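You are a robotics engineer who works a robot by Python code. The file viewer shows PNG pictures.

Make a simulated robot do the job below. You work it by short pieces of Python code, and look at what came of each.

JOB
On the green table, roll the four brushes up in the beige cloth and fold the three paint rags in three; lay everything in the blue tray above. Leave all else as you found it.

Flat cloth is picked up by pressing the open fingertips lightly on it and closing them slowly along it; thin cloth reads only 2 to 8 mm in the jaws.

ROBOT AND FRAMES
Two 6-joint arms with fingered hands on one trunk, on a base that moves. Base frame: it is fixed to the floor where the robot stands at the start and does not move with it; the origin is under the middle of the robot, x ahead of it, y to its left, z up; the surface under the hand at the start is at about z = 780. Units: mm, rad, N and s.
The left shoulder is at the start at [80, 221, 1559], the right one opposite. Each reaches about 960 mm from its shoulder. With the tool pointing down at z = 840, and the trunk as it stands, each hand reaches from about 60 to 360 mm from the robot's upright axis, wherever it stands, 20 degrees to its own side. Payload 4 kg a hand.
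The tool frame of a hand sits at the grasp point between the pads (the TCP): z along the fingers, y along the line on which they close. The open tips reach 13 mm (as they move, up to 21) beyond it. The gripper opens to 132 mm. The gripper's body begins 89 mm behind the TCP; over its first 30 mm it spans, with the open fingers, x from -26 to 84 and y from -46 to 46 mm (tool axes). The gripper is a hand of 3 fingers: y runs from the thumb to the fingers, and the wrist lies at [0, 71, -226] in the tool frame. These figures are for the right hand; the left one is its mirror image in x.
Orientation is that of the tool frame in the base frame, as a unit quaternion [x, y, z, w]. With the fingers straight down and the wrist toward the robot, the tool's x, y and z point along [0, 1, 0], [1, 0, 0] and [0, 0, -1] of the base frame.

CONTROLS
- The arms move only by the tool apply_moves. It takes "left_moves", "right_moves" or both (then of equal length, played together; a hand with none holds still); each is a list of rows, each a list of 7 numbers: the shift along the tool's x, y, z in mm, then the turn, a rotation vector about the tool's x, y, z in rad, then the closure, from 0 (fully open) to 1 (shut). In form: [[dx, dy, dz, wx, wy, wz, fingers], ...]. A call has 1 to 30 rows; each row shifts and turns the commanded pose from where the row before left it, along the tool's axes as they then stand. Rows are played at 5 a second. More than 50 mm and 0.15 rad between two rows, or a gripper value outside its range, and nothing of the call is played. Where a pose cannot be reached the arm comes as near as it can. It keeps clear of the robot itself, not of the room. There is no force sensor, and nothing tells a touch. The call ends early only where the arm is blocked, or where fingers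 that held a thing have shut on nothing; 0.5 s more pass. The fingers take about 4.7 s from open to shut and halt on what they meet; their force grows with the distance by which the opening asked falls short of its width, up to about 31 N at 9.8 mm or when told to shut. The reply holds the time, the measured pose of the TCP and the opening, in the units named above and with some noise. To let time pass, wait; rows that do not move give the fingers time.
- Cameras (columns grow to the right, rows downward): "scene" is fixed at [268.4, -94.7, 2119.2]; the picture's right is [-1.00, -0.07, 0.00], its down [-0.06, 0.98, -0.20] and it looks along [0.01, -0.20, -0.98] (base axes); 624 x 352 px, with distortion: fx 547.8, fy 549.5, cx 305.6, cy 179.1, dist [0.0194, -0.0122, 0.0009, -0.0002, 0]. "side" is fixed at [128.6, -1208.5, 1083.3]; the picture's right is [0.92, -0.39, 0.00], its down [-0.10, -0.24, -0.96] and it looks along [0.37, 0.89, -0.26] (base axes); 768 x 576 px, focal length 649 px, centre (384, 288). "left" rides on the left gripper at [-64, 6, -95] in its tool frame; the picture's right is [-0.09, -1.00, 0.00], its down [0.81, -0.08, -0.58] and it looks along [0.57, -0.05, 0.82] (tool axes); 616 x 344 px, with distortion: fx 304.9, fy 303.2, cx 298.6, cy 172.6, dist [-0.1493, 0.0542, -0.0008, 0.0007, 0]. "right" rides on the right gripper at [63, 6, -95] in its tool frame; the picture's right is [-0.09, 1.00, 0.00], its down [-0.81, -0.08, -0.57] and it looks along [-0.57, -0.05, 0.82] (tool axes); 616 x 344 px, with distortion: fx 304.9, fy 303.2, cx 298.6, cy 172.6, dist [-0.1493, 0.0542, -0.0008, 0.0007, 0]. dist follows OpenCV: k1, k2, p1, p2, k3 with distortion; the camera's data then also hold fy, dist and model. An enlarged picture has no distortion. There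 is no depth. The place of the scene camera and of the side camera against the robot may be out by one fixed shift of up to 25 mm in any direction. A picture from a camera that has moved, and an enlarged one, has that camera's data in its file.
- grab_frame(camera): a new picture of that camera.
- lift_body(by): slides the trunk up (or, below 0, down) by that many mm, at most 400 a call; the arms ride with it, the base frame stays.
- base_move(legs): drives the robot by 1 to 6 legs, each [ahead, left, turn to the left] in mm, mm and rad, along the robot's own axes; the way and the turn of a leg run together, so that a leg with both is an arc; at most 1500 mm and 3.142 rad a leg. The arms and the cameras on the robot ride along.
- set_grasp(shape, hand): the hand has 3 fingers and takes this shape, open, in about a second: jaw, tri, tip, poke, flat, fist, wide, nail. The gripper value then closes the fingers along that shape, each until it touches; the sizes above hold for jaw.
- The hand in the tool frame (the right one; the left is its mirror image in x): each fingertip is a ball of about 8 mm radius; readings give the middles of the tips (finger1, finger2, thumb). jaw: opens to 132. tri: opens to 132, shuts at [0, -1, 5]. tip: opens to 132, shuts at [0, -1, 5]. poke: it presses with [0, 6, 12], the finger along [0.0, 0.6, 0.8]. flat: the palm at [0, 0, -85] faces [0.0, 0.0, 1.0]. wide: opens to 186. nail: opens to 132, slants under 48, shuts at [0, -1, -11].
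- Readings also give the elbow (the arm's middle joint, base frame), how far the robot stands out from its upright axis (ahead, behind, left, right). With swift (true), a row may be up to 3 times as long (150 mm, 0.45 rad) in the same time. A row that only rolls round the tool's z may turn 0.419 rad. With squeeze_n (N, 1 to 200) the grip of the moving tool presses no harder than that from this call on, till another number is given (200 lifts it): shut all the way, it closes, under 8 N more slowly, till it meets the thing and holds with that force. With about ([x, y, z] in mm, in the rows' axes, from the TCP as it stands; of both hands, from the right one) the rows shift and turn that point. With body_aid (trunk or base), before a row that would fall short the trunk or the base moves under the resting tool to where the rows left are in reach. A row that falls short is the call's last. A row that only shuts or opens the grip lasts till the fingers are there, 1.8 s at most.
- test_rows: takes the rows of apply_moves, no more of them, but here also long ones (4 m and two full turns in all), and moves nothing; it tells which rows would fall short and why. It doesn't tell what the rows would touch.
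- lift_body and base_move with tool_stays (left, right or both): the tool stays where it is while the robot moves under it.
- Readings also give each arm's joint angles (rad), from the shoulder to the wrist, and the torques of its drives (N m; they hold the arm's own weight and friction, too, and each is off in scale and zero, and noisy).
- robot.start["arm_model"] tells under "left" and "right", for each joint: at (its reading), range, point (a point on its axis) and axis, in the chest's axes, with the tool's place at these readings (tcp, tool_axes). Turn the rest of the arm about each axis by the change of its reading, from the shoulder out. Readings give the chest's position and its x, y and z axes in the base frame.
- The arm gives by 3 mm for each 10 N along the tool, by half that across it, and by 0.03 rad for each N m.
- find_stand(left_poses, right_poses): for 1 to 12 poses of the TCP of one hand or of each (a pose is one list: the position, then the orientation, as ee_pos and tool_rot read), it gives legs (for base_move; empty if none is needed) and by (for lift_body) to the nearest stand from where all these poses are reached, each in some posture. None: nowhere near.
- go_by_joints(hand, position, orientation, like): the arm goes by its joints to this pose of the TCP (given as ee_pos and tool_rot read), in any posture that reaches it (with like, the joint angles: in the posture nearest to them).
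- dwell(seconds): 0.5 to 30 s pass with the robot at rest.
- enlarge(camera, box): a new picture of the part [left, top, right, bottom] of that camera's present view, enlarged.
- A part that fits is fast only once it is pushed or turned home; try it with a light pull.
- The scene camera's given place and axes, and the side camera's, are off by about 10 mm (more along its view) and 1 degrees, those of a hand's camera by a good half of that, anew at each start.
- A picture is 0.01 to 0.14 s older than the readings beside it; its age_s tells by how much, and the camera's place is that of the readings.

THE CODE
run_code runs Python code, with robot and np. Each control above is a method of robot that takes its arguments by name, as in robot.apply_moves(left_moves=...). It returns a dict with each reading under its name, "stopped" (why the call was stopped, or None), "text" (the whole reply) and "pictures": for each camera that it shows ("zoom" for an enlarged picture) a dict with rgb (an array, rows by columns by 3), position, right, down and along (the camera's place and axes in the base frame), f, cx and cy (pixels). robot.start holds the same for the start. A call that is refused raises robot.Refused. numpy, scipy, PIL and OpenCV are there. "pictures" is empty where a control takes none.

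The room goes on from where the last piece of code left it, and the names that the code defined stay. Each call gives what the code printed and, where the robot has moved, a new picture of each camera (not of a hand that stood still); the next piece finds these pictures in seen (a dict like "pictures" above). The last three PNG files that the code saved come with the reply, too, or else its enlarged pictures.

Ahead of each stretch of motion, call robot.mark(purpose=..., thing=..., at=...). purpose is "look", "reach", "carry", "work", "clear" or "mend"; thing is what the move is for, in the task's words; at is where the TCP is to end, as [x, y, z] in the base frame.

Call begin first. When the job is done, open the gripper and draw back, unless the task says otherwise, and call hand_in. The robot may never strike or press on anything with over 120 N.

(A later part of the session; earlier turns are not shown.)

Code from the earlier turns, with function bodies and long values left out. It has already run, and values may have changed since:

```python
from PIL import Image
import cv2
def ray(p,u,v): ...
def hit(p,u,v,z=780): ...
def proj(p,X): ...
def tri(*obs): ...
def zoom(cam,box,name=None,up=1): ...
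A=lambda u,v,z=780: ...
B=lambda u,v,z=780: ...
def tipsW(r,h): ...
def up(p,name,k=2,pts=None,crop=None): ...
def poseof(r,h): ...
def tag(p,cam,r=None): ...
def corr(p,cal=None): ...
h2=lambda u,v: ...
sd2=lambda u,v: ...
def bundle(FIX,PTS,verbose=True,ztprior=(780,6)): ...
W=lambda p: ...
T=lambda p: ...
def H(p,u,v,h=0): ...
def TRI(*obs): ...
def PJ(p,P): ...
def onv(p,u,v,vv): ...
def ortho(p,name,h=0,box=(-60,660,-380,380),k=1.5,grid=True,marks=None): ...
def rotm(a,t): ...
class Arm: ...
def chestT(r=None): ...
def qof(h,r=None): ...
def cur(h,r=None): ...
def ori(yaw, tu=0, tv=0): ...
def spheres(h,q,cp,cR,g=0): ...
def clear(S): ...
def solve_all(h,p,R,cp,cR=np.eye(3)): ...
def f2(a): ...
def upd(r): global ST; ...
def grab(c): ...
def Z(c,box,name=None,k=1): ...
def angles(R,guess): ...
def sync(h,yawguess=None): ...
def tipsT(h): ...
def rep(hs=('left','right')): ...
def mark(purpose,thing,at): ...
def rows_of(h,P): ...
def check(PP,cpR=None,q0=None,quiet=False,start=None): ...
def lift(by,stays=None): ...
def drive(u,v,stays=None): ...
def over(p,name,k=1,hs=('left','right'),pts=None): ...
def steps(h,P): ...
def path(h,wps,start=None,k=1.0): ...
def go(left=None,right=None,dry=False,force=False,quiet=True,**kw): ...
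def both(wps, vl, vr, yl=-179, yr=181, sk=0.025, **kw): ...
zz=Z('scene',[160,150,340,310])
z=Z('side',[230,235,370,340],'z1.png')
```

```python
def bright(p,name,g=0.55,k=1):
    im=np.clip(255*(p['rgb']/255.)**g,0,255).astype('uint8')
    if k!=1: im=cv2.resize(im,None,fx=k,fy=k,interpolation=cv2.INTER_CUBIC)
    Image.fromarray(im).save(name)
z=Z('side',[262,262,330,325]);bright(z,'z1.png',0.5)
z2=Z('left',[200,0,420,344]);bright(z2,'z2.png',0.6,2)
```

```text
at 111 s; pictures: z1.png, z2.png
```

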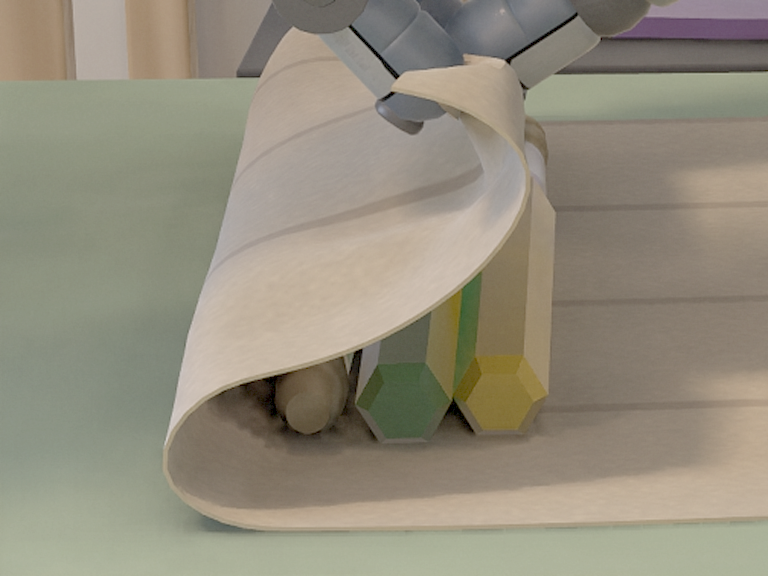

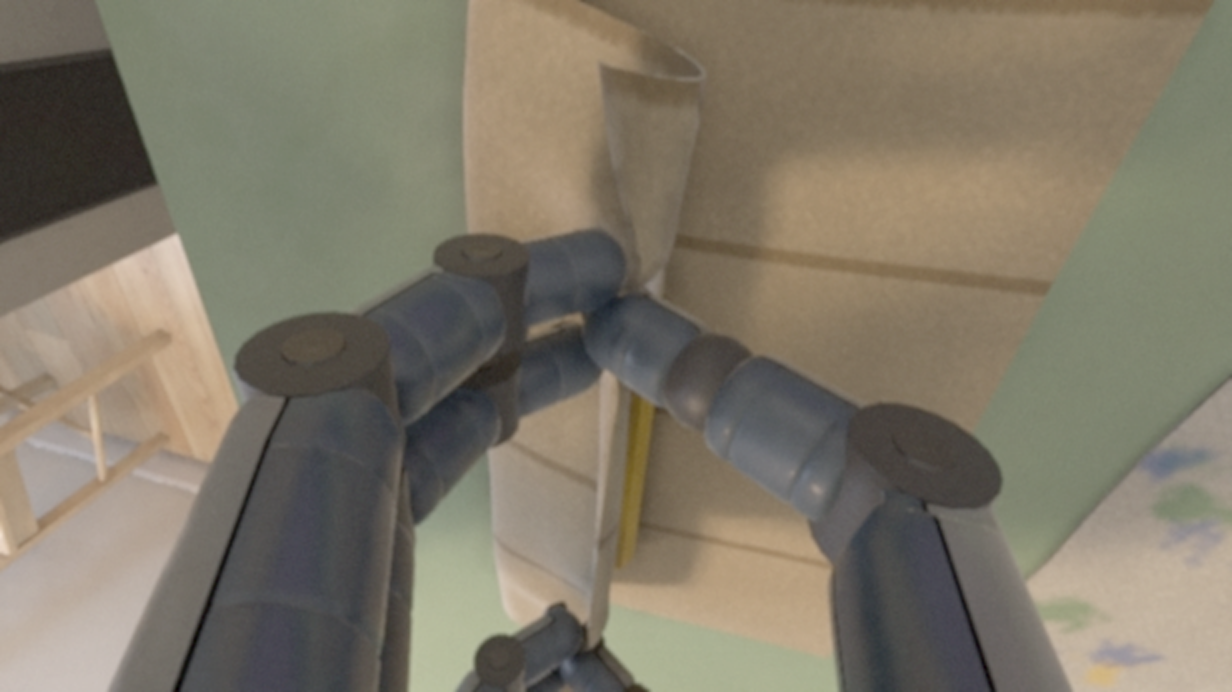

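```python
mark('mend','beige cloth, brushes slid: near flap back',[150,139,106])
both([(3,[168,85,-10]),(4,[152,108,-4])],207,71,quiet=False);rep()
z=Z('side',[245,230,345,330]);bright(z,'z1.png',0.7)
```

```text
left n 7 step 10 0.034 unreach [] margin [1.58 1.08 0.38 2.67 0.46 0.11] |q5|min 1.51 dq 0.05 clear 96 knuckle/table @0 qend [-0.29 -0.07 2.19 -0.19 -1.51 -2.87]
right n 7 step 10 0.034 unreach [] margin [1.27 1.23 0.55 2.55 0.45 0.30] |q5|min 1.54 dq 0.05 clear 96 knuckle/table @0 qend [-0.59 0.08 2.02 -0.32 -1.55 -2.66]
arms 13 wrist/wrist @0
left at [150.5 207.2 108.1] [-179.    -3.8   -0.1] cmd [ 150.3  207.   108.  -179.    -4.     0.     0. ] w 7.8 tips [144.5 218.7 106.5] [143.2 195.1 105.8] [154.  207.  109.4]
right at [153.5  70.9 107.4] [181.2  -4.   -0.1] cmd [153.7  71.  108.  181.   -4.    0.    0. ] w 8.6 tips [146.   58.9 105.3] [146.7  82.7 105.4] [157.9  71.1 108.5]
t 112.5 chest [-293.8   82.4  570. ]
at 113 s; pictures: scene, right, left, side, z1.png
```

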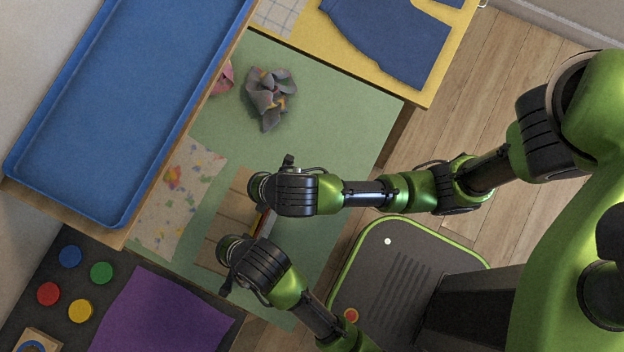

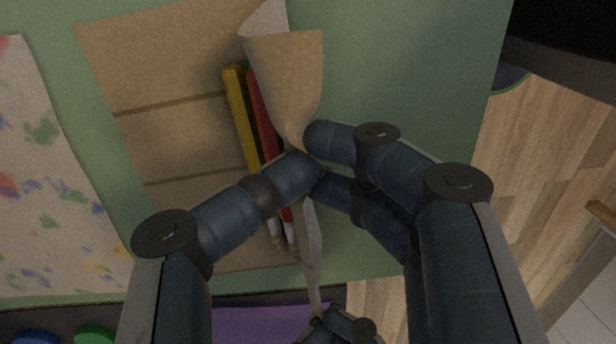

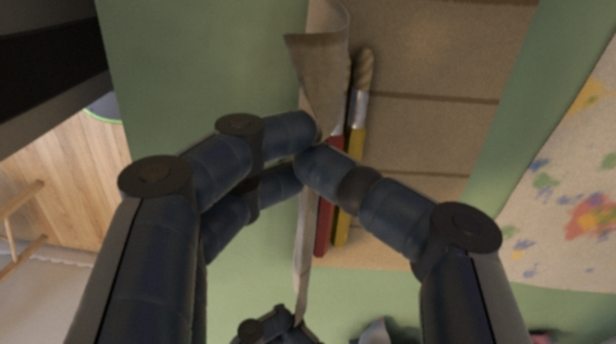

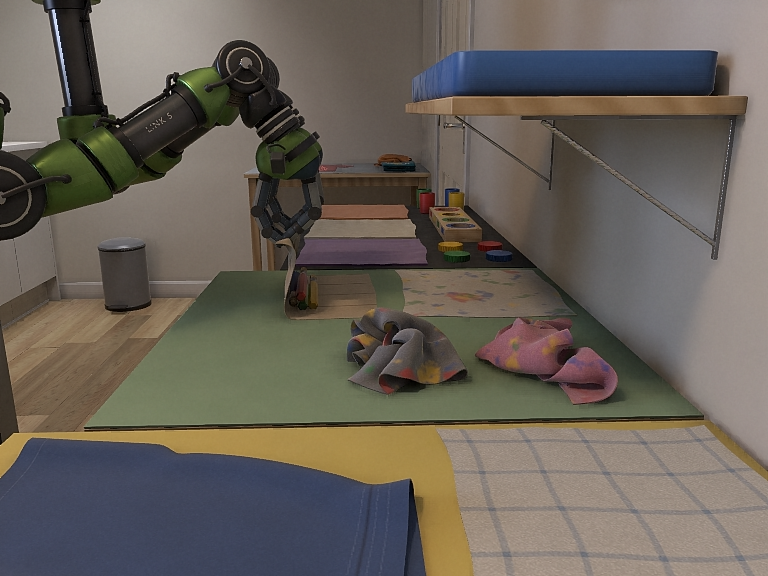

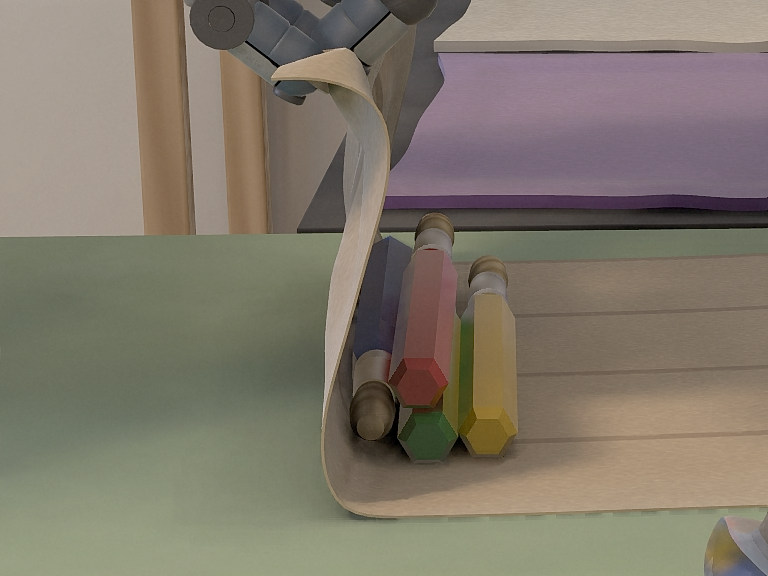

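```python
for n,uv,vv in(('yel',(488,432),51),('grn',(427,437),48),('blu',(372,418),48),('red',(418,383),51)): print(n,onv(z,*uv,vv))
both([(4,[112,84,0]),(4,[72,45,0]),(3,[58,21,0])],207,71,quiet=False)
both([(5,[52,21,0,24])],207,71);rep()
z=Z('side',[190,235,380,345]);bright(z,'z1.png',0.8)
```

```text
yel [192.6  51.    9.6]
grn [177.1  48.    9.4]
blu [163.1  48.   14.7]
red [175.   51.   23.1]
left n 11 step 15 0.024 unreach [] margin [1.43 0.72 0.30 2.54 0.51 0.14] |q5|min 1.16 dq 0.06 clear 59 knuckle/table @10 qend [-0.44 -0.43 2.21 -0.33 -1.16 -2.63]
right n 11 step 15 0.024 unreach [] margin [1.07 0.93 0.47 2.39 0.47 0.35] |q5|min 1.31 dq 0.05 clear 59 knuckle/table @10 qend [-0.80 -0.22 2.05 -0.48 -1.31 -2.38]
arms 14 wrist/wrist @0
left at [ 50.1 207.   21.2] [-179.    -0.1   -0.2] cmd [  50.3  207.    21.  -179.     0.     0.    24. ] w 23.6 tips [ 29.9 219.5  16.5] [ 30.5 194.5  15.7] [ 70.6 207.1  16.7]
right at [53.1 69.4 21.1] [181.1  -0.3   0. ] cmd [ 53.7  71.   21.  181.    0.    0.   24. ] w 24.4 tips [33.3 56.9 17. ] [32.6 81.  16.3] [73.7 69.6 16.7]
t 117.0 chest [-295.    82.4  570. ]
at 117 s; pictures: scene, right, left, side, z1.png
```

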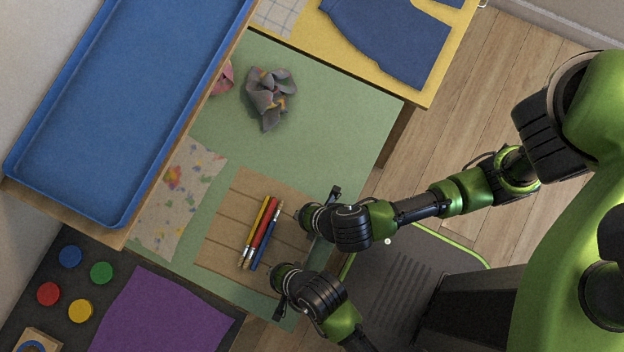

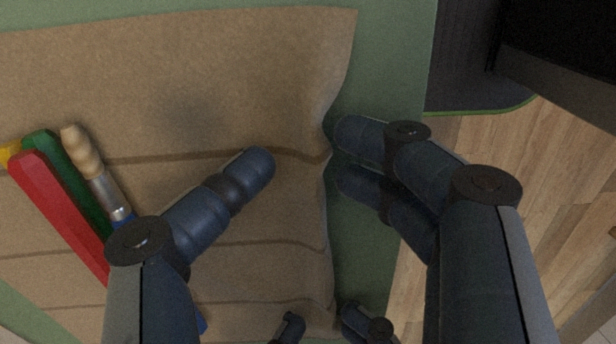

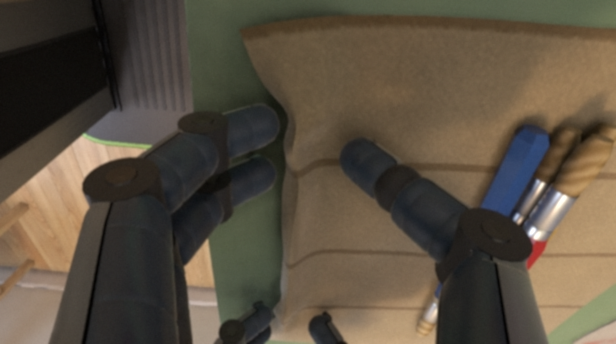

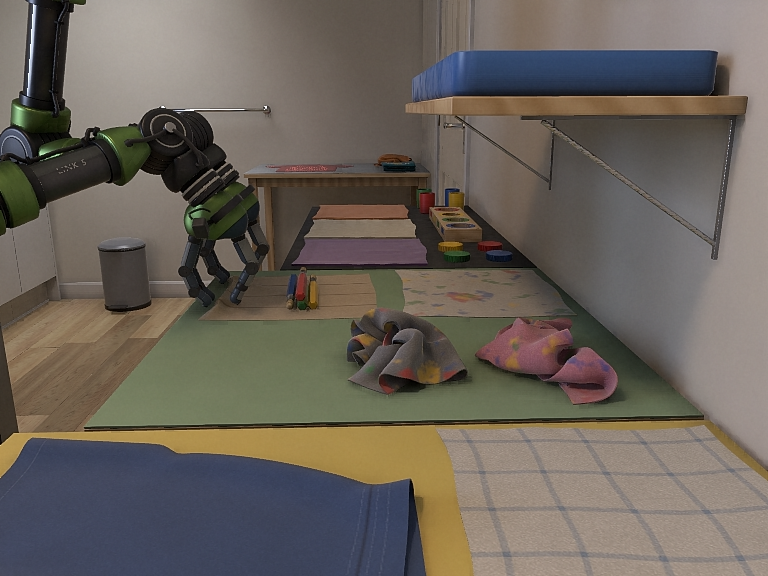

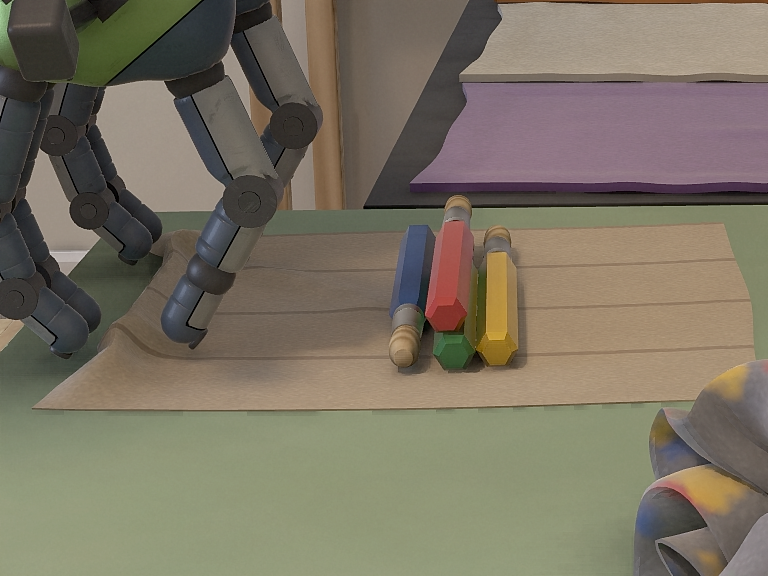

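```python
mark('reach','far edge of the beige cloth',[252,139,15])
both([(3,[58,42,0,26]),(6,[160,68,0,26]),(5,[255,48,0,26]),(3,[268,26,0,26])],207,71,sk=0.03,quiet=False)
Rr=grab('right');L=grab('left');rep()
a=ortho(L,None,h=2,box=(180,340,140,290),k=4);b=ortho(Rr,None,h=2,box=(180,340,-10,140),k=4)
Image.fromarray(np.hstack([a,b])).save('z1.png')
```

```text
left n 17 step 23 0.000 unreach [] margin [1.42 0.71 0.30 2.53 0.69 0.12] |q5|min 1.15 dq 0.07 clear 63 knuckle/table @0 qend [-0.22 0.11 1.71 -0.18 -1.15 -2.88]
right n 17 step 23 0.000 unreach [] margin [1.06 0.93 0.47 2.38 0.62 0.32] |q5|min 1.15 dq 0.07 clear 63 knuckle/table @0 qend [-0.48 0.24 1.54 -0.30 -1.15 -2.67]
arms 13 wrist/wrist @13
left at [266.  207.4  26. ] [-179.     0.1   -0.1] cmd [ 266.  207.   26. -179.    0.    0.   26.] w 23.8 tips [245.2 219.1  20.8] [246.4 195.   20.4] [286.5 207.5  21.5]
right at [269.5  70.6  25.2] [181.1  -0.4  -0. ] cmd [270.  71.  26. 181.   0.   0.  26.] w 25.2 tips [249.   58.6  20.4] [248.4  82.2  19.9] [290.1  70.8  20.8]
t 121.0 chest [-293.    82.4  570.1]
at 121 s; pictures: scene, right, left, side, z1.png
```

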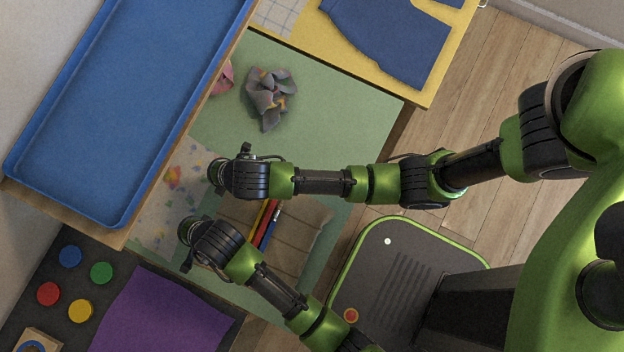

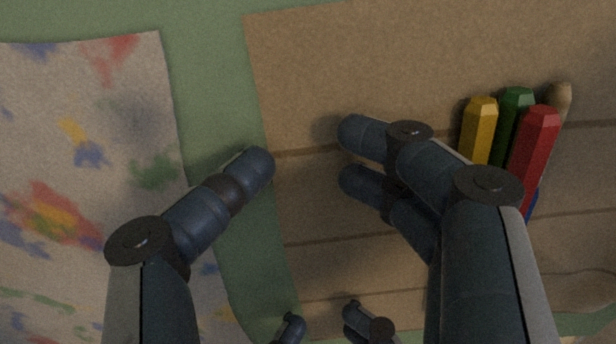

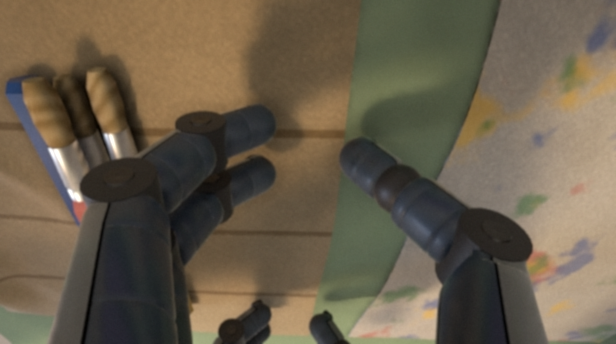

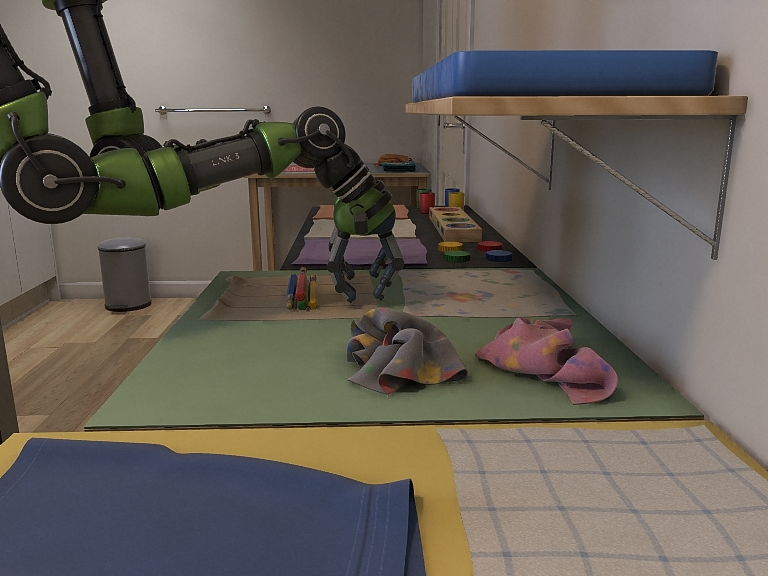

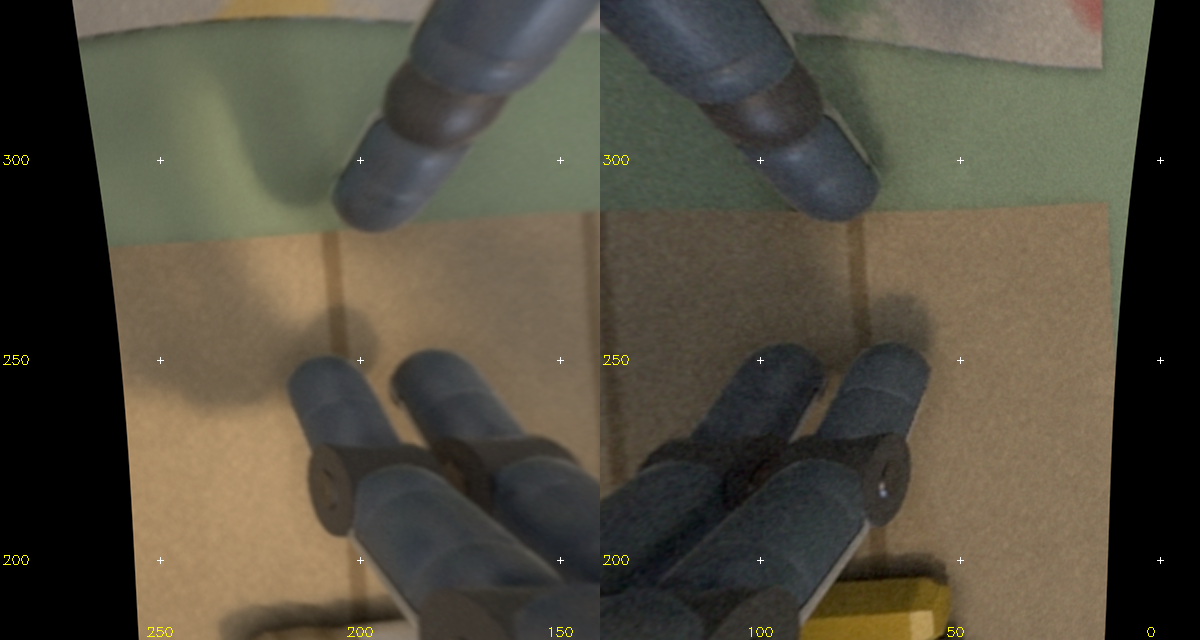

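```python
both([(3,[266,15,-2,26])],207,71,sk=0.035);rep()
both([(9,[250,15,-2,0])],207,71,sk=0.035);rep()
z=Z('side',[270,235,410,335]);bright(z,'z1.png',0.8)
```

```text
left at [264.  207.4  16.4] [-178.9   -1.8   -0. ] cmd [ 263.6  207.    15.  -179.    -2.     0.    26. ] w 24.8 tips [243.  219.   11.9] [244.2 194.9  11.4] [284.3 207.6  11.3]
right at [268.7  70.4  15.7] [181.1  -1.7  -0.1] cmd [268.4  71.   15.  181.   -2.    0.   26. ] w 25.6 tips [248.1  58.3  11.4] [247.4  81.9  10.8] [289.1  70.6  10.8]
t 122.1 chest [-293.7   82.2  570.1]
left at [248.1 206.9  14.7] [-179.    -2.1   -0.1] cmd [ 247.6  207.    15.  -179.    -2.     0.     0. ] w 0.0 tips [255.  219.1  15.7] [257.4 195.2  14.2] [249.2 206.8  17.5]
right at [252.7  70.   14. ] [181.1  -1.9  -0.1] cmd [252.4  71.   15.  181.   -2.    0.    0. ] w 0.0 tips [258.9  57.7  12.9] [258.9  82.2  12.7] [245.9  70.8  15.8]
t 129.3 chest [-293.    82.4  570. ]
at 129 s; pictures: scene, right, left, side, z1.png
```

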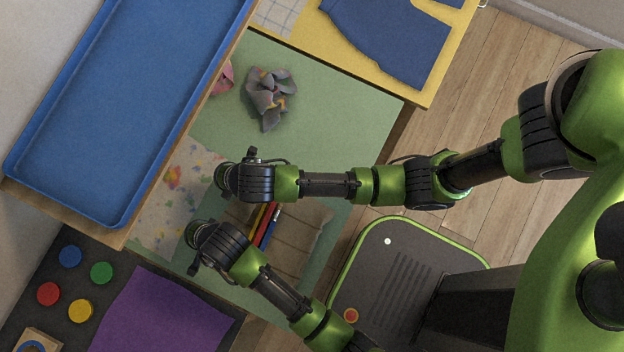

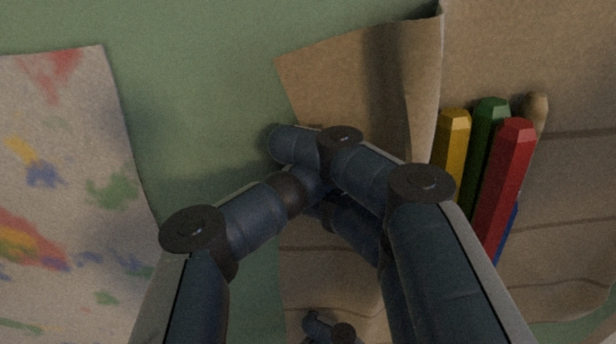

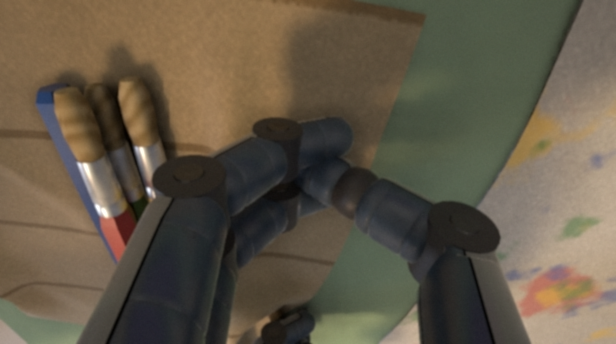

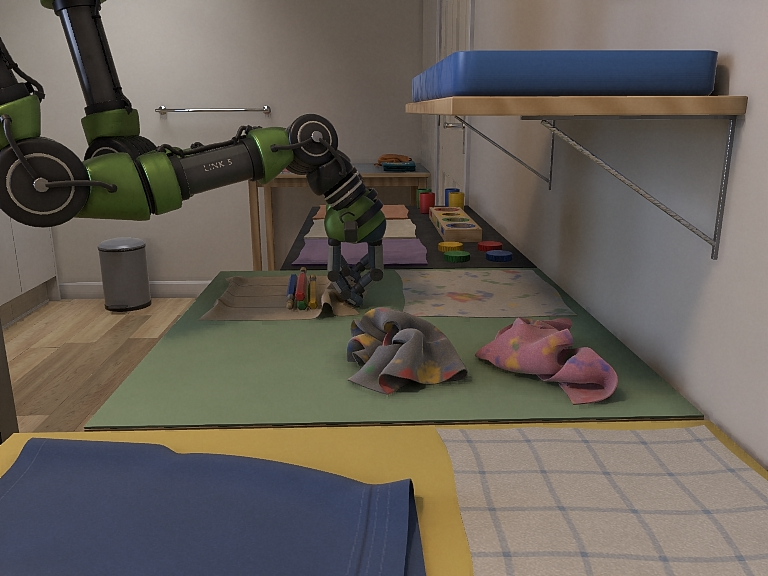

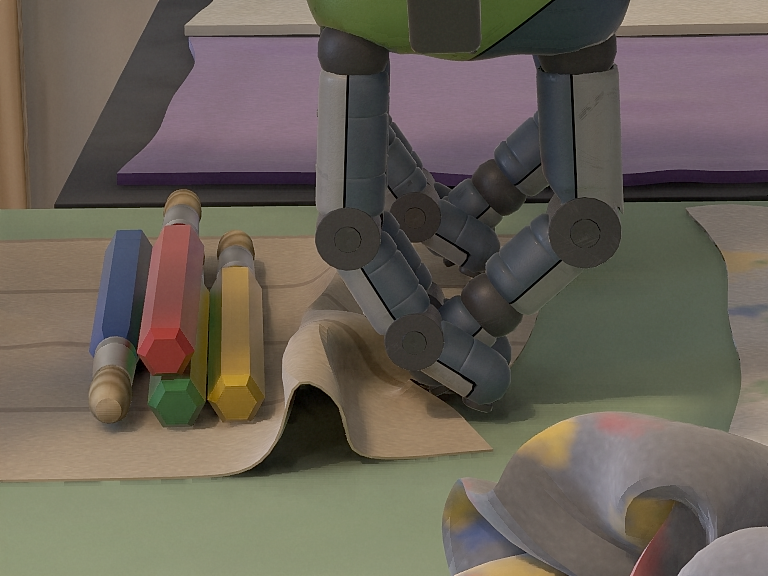

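```python
mark('mend','far edge of the beige cloth, pinch again',[266,139,14])
both([(9,[267,14.5,-2,26])],207,71,sk=0.035);rep()
z=Z('side',[270,235,410,335]);bright(z,'z2.png',0.8)
Rr=grab('right');L=grab('left')
a=ortho(L,None,h=1,box=(180,340,140,290),k=4);b=ortho(Rr,None,h=1,box=(180,340,-10,140),k=4)
Image.fromarray(np.hstack([a,b])).save('z1.png')
```

```text
left at [264.9 207.1  16.3] [-178.9   -1.8   -0.2] cmd [ 264.6  207.    14.5 -179.    -2.     0.    26. ] w 25.0 tips [243.3 218.9  11.3] [243.  195.3  11.5] [285.4 207.6  11.5]
right at [269.8  70.6  15.5] [181.1  -1.7  -0.1] cmd [269.4  71.   14.5 181.   -2.    0.   26. ] w 27.6 tips [248.5  58.6  11.3] [248.1  82.9  10.9] [292.8  71.5  11.2]
t 137.2 chest [-294.4   82.3  570.1]
at 137 s; pictures: scene, right, left, side, z2.png, z1.png
```

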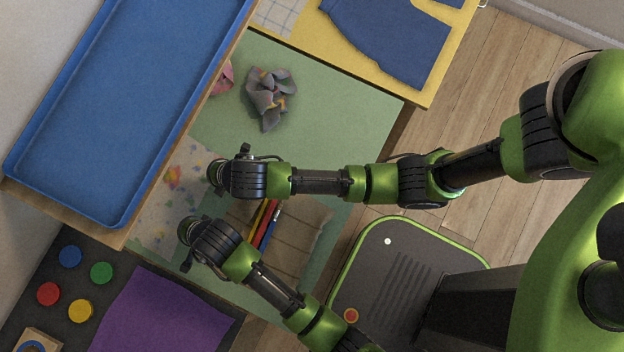

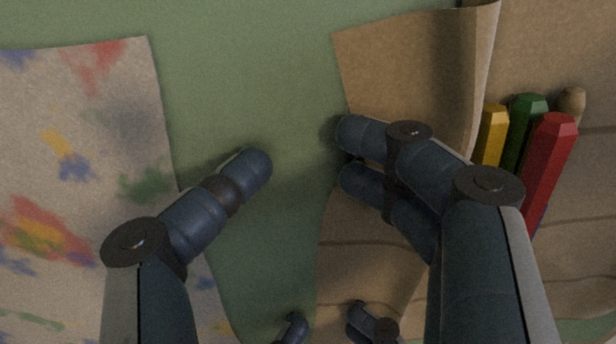

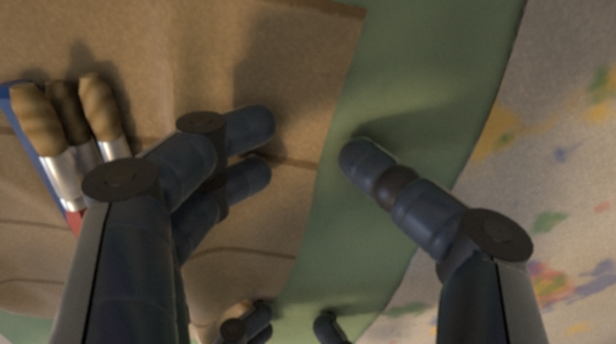

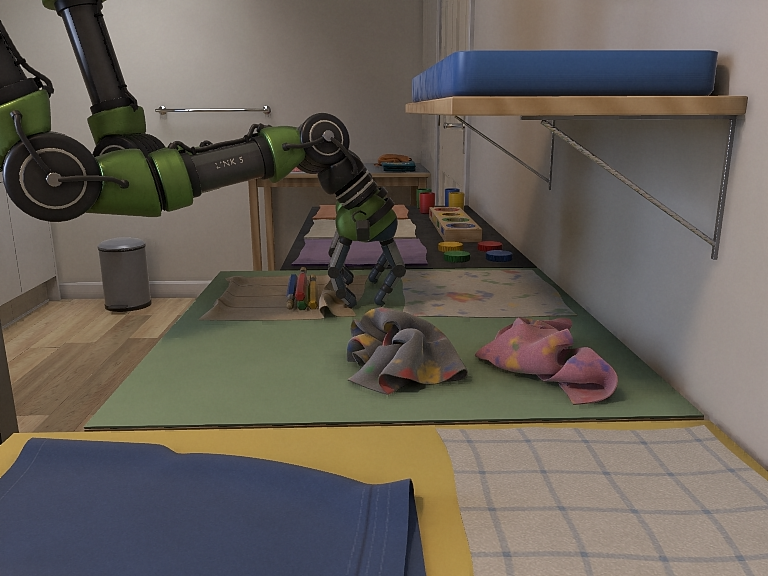

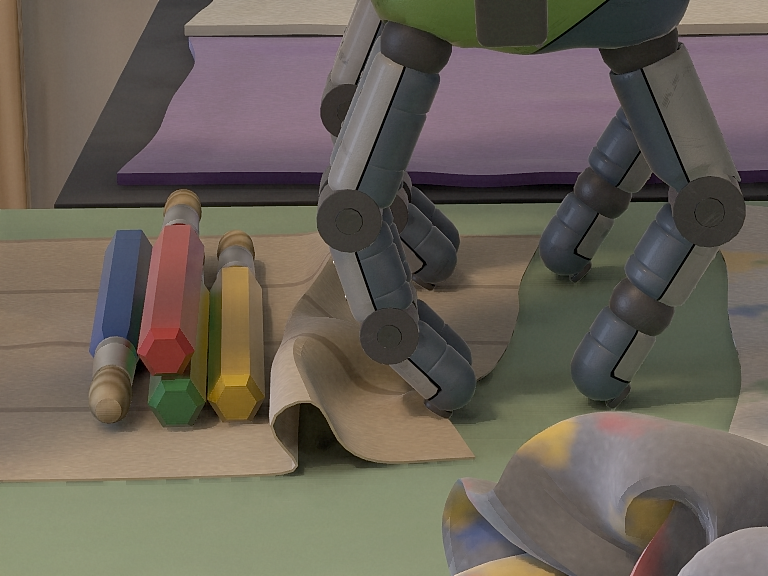

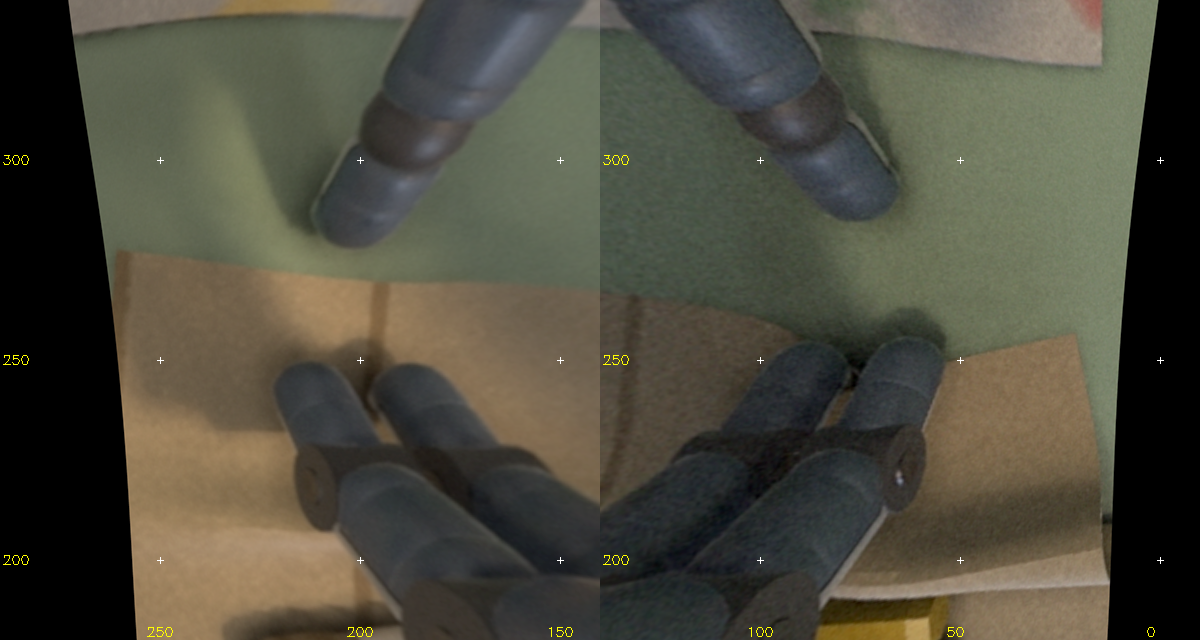

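```python
go(left=[(2,[264,207,21,-179,3]),(2,[264,207,14,-179,3]),(6,[276,209,14])],right=[(2,[260,71,22,181,3]),(2,[256,71,14,181,3]),(6,[294,71,14])]);rep()
z=Z('side',[270,235,410,335]);bright(z,'z2.png',0.8)
Rr=grab('right');L=grab('left')
a=ortho(L,None,h=1,box=(180,340,140,290),k=4);b=ortho(Rr,None,h=1,box=(180,340,-10,140),k=4)
Image.fromarray(np.hstack([a,b])).save('z1.png')
```

```text
left at [275.8 209.1  17. ] [-179.     3.     0.1] cmd [ 276.  209.   14. -179.    3.    0.   26.] w 25.8 tips [254.7 221.1  10.3] [254.6 197.1  11.7] [297.5 210.2  13.7]
right at [293.2  71.   16.3] [181.2   2.7  -0. ] cmd [294.  71.  14. 181.   3.   0.  26.] w 26.6 tips [272.3  59.1  10.4] [272.   83.4  10.1] [315.5  71.7  13.5]
t 140.0 chest [-295.    82.3  570.1]
at 140 s; pictures: scene, right, left, side, z2.png, z1.png
```

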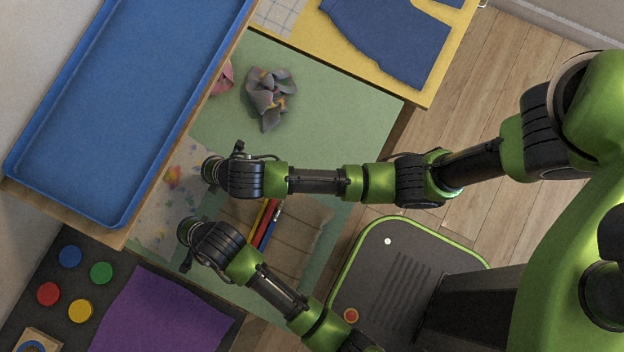

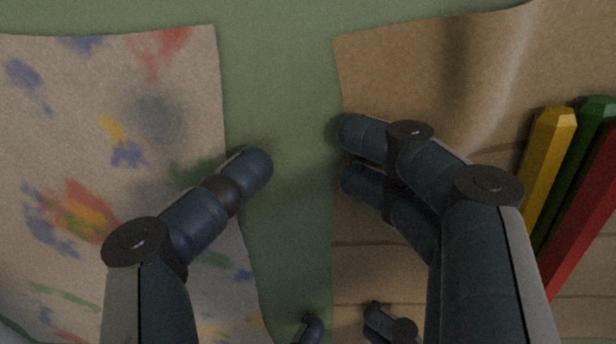

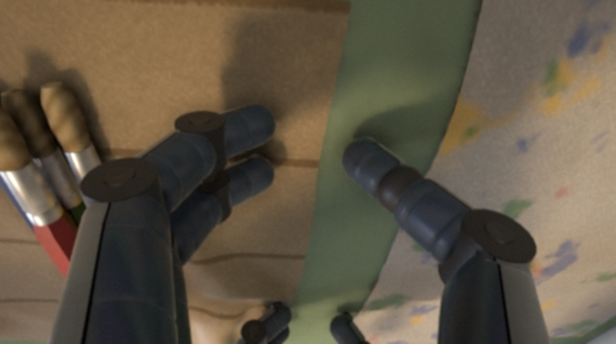

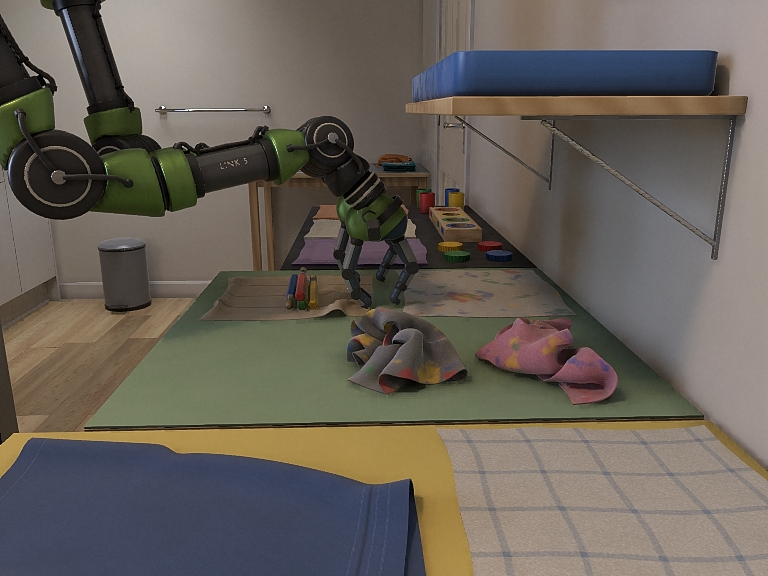

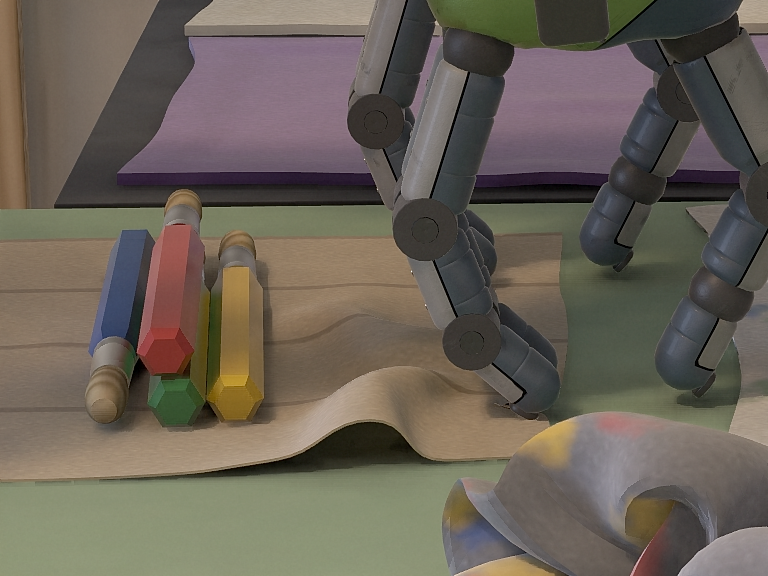

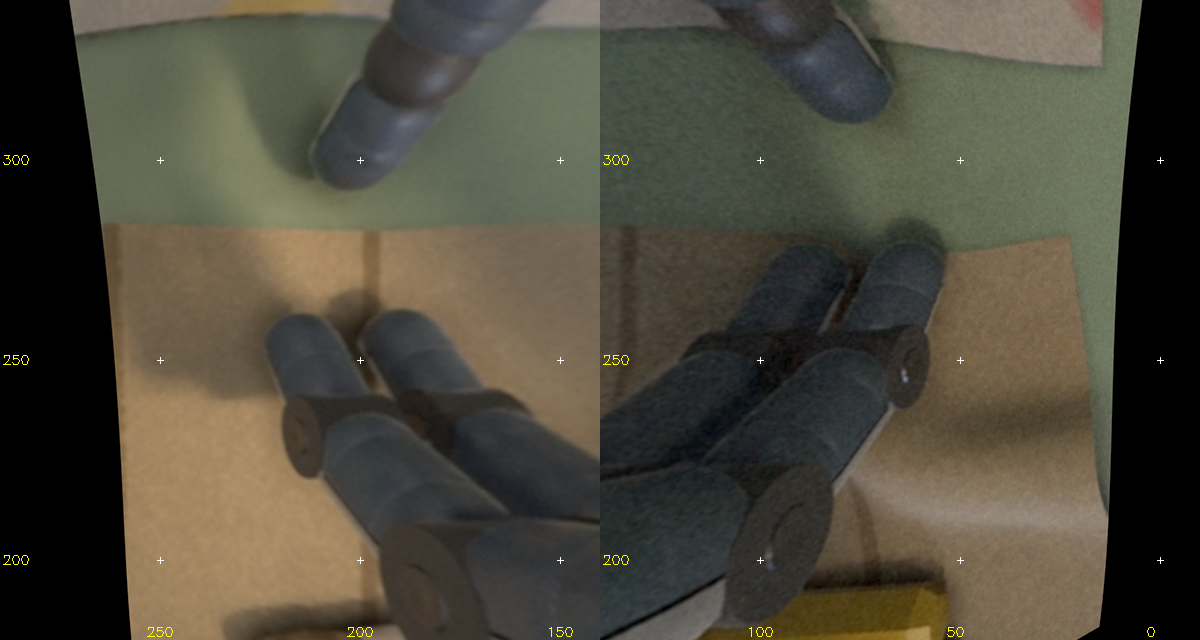

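```python
go(left=[(2,[274,209,23,-179,1,0,24]),(3,[260,207,23,-179,0.5,0,23]),(2,[258,207,13])],right=[(2,[288,71,24,181,1,0,24]),(3,[258,71,25,181,0.5,0,23]),(2,[255,71,13])]);rep()
go(left=[(9,[256,207,13,None,None,None,0])],right=[(9,[255,71,13,None,None,None,0])]);rep()
z=Z('side',[270,235,410,335]);bright(z,'z2.png',0.8)
```

```text
left at [257.8 206.8  15.5] [-178.9    0.7   -0.3] cmd [ 258.   207.    13.  -179.     0.5    0.    23. ] w 23.6 tips [238.3 217.9  10.3] [239.1 194.4  10.3] [279.  206.5  12.2]
right at [254.6  70.7  14.9] [181.1   0.8  -0.1] cmd [255.   71.   13.  181.    0.5   0.   23. ] w 23.8 tips [236.2  57.9   9.5] [235.3  81.9   8.9] [273.9  71.1  11.3]
t 142.0 chest [-294.9   82.1  570.3]
left at [256.4 206.2  13.7] [-178.9    0.7   -0.3] cmd [ 256.   207.    13.  -179.     0.5    0.     0. ] w 7.0 tips [248.6 218.1  10. ] [250.2 194.   11. ] [262.4 205.9  12.7]
right at [254.8  71.2  12.7] [181.3   0.3  -0.1] cmd [255.   71.   13.  181.    0.5   0.    0. ] w 6.4 tips [249.7  59.1   9.7] [248.9  83.2  10.4] [260.3  71.2  11.7]
t 144.3 chest [-293.7   82.3  569.9]
at 144 s; pictures: scene, right, left, side, z2.png
```

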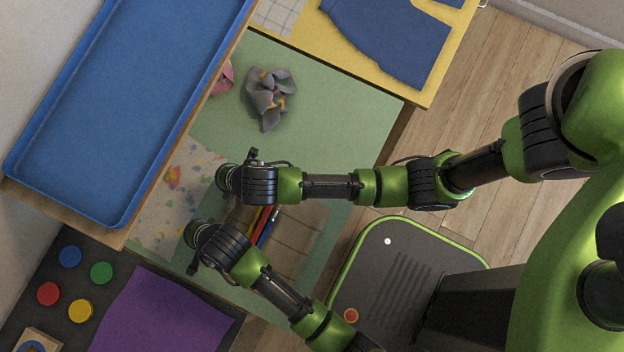

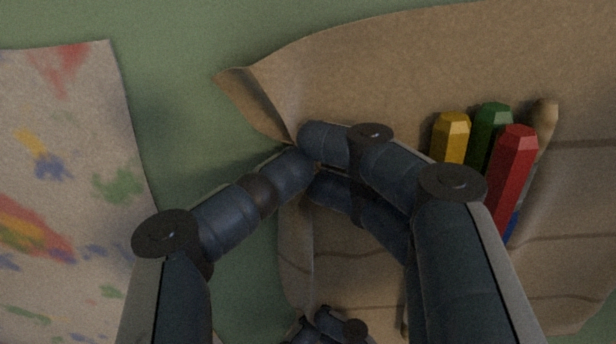

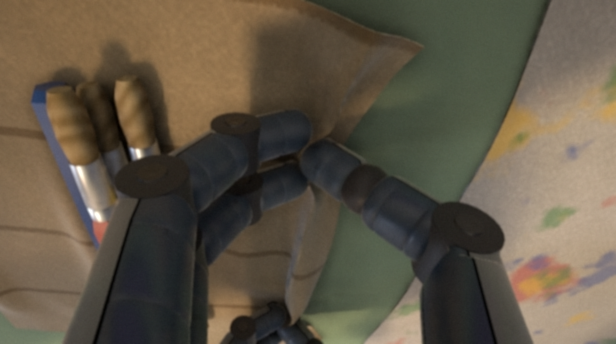

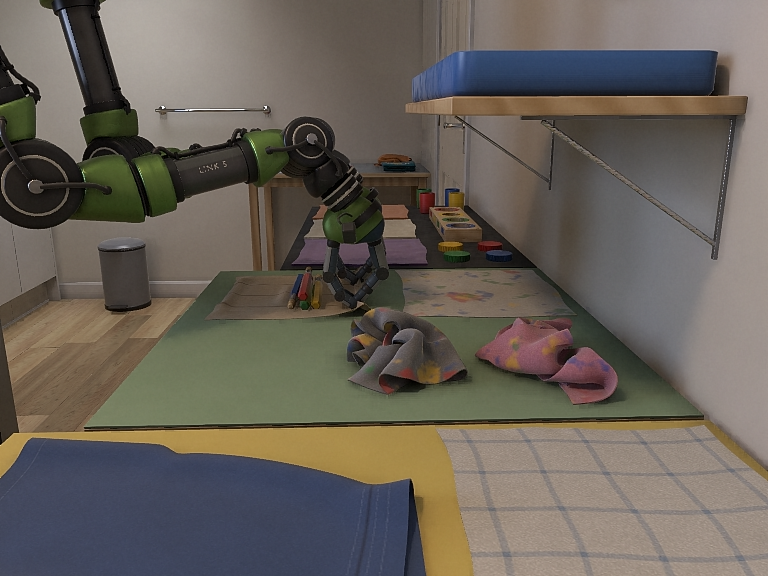

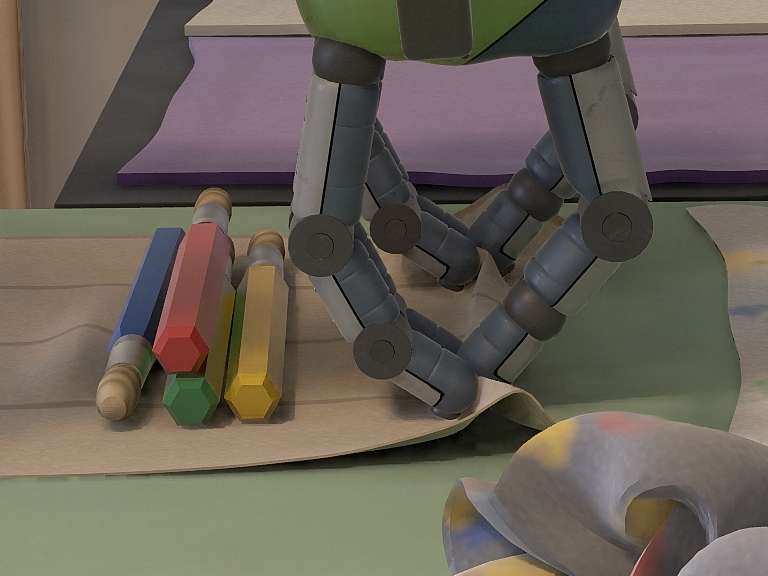

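```python
mark('work','beige cloth, inner turn over the brushes',[184,139,47])
both([(3,[246,33,3]),(3,[224,50,10]),(3,[200,53,19]),(3,[185,48,26])],207,71,sk=-0.02,quiet=False);rep()
z=Z('side',[245,235,385,335]);bright(z,'z2.png',0.8)
```

```text
left n 12 step 10 0.055 unreach [] margin [1.50 0.82 0.50 2.27 0.88 0.14] |q5|min 0.70 dq 0.08 clear 54 knuckle/table @0 qend [-0.37 -0.34 2.06 -0.59 -0.70 -2.49]
right n 12 step 10 0.055 unreach [] margin [1.14 0.99 0.64 2.03 0.85 0.36] |q5|min 0.91 dq 0.08 clear 54 knuckle/table @0 qend [-0.73 -0.16 1.92 -0.84 -0.91 -2.22]
arms 14 wrist/wrist @0
left at [186.6 206.   47.9] [-179.    26.2   -0.1] cmd [ 186.4  207.    48.  -179.    26.     0.     0. ] w 6.4 tips [181.1 218.   41.3] [182.2 193.9  42.8] [191.8 206.3  49.5]
right at [183.9  70.6  47.1] [181.4  26.    0.3] cmd [183.6  71.   48.  181.   26.    0.    0. ] w 6.0 tips [180.6  58.5  42.1] [179.5  82.6  42.6] [188.9  70.1  49.2]
t 147.3 chest [-294.6   82.3  570. ]
at 147 s; pictures: scene, right, left, side, z2.png
```

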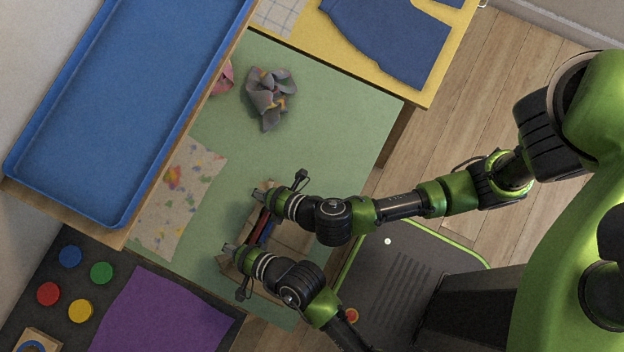

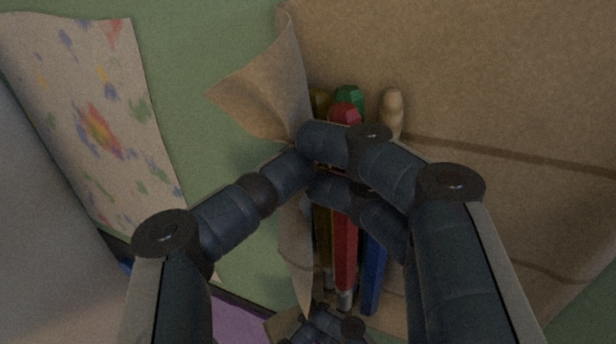

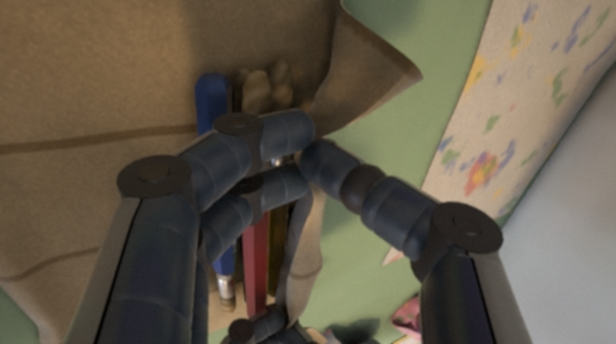

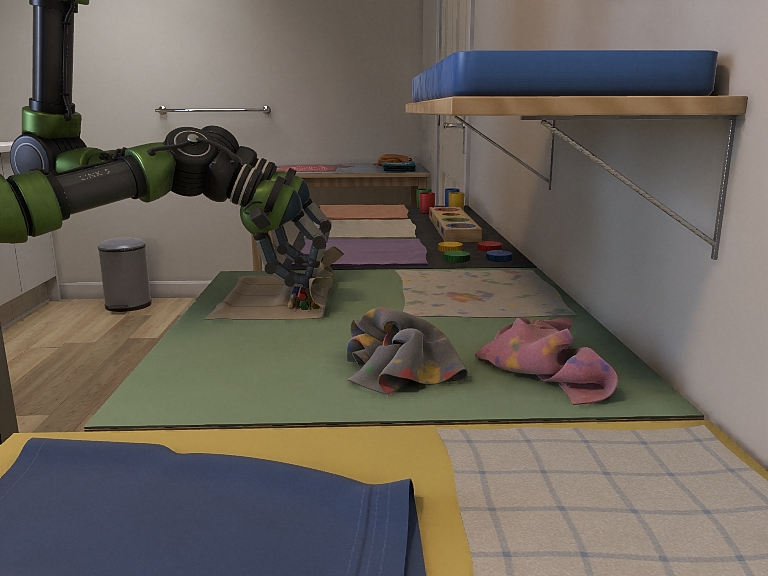

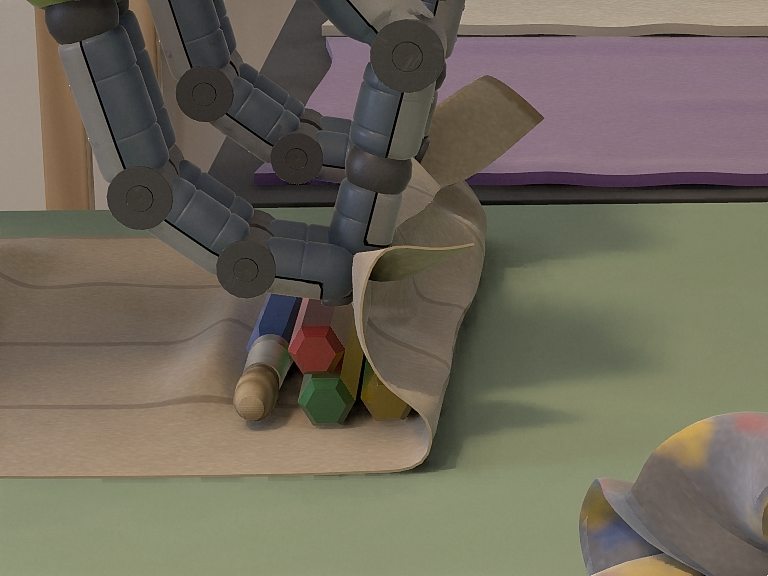

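```python
both([(8,[203,57,26,44])],207,71,sk=-0.02);rep()
z=Z('side',[245,225,385,330]);bright(z,'z1.png',0.8)
```

```text
left at [204.9 206.6  55.7] [-178.9   26.2   -0.1] cmd [ 204.4  207.    57.  -179.    26.     0.    44. ] w 44.0 tips [180.2 217.1  38.2] [180.2 193.8  38. ] [235.  208.   66.1]
right at [202.2  70.1  55.9] [181.2  25.9   0.1] cmd [201.6  71.   57.  181.   26.    0.   44. ] w 42.8 tips [177.8  57.2  37.9] [178.2  81.6  37.5] [231.5  70.4  65.7]
t 149.4 chest [-294.5   82.4  570. ]
at 149 s; pictures: scene, right, left, side, z1.png
```

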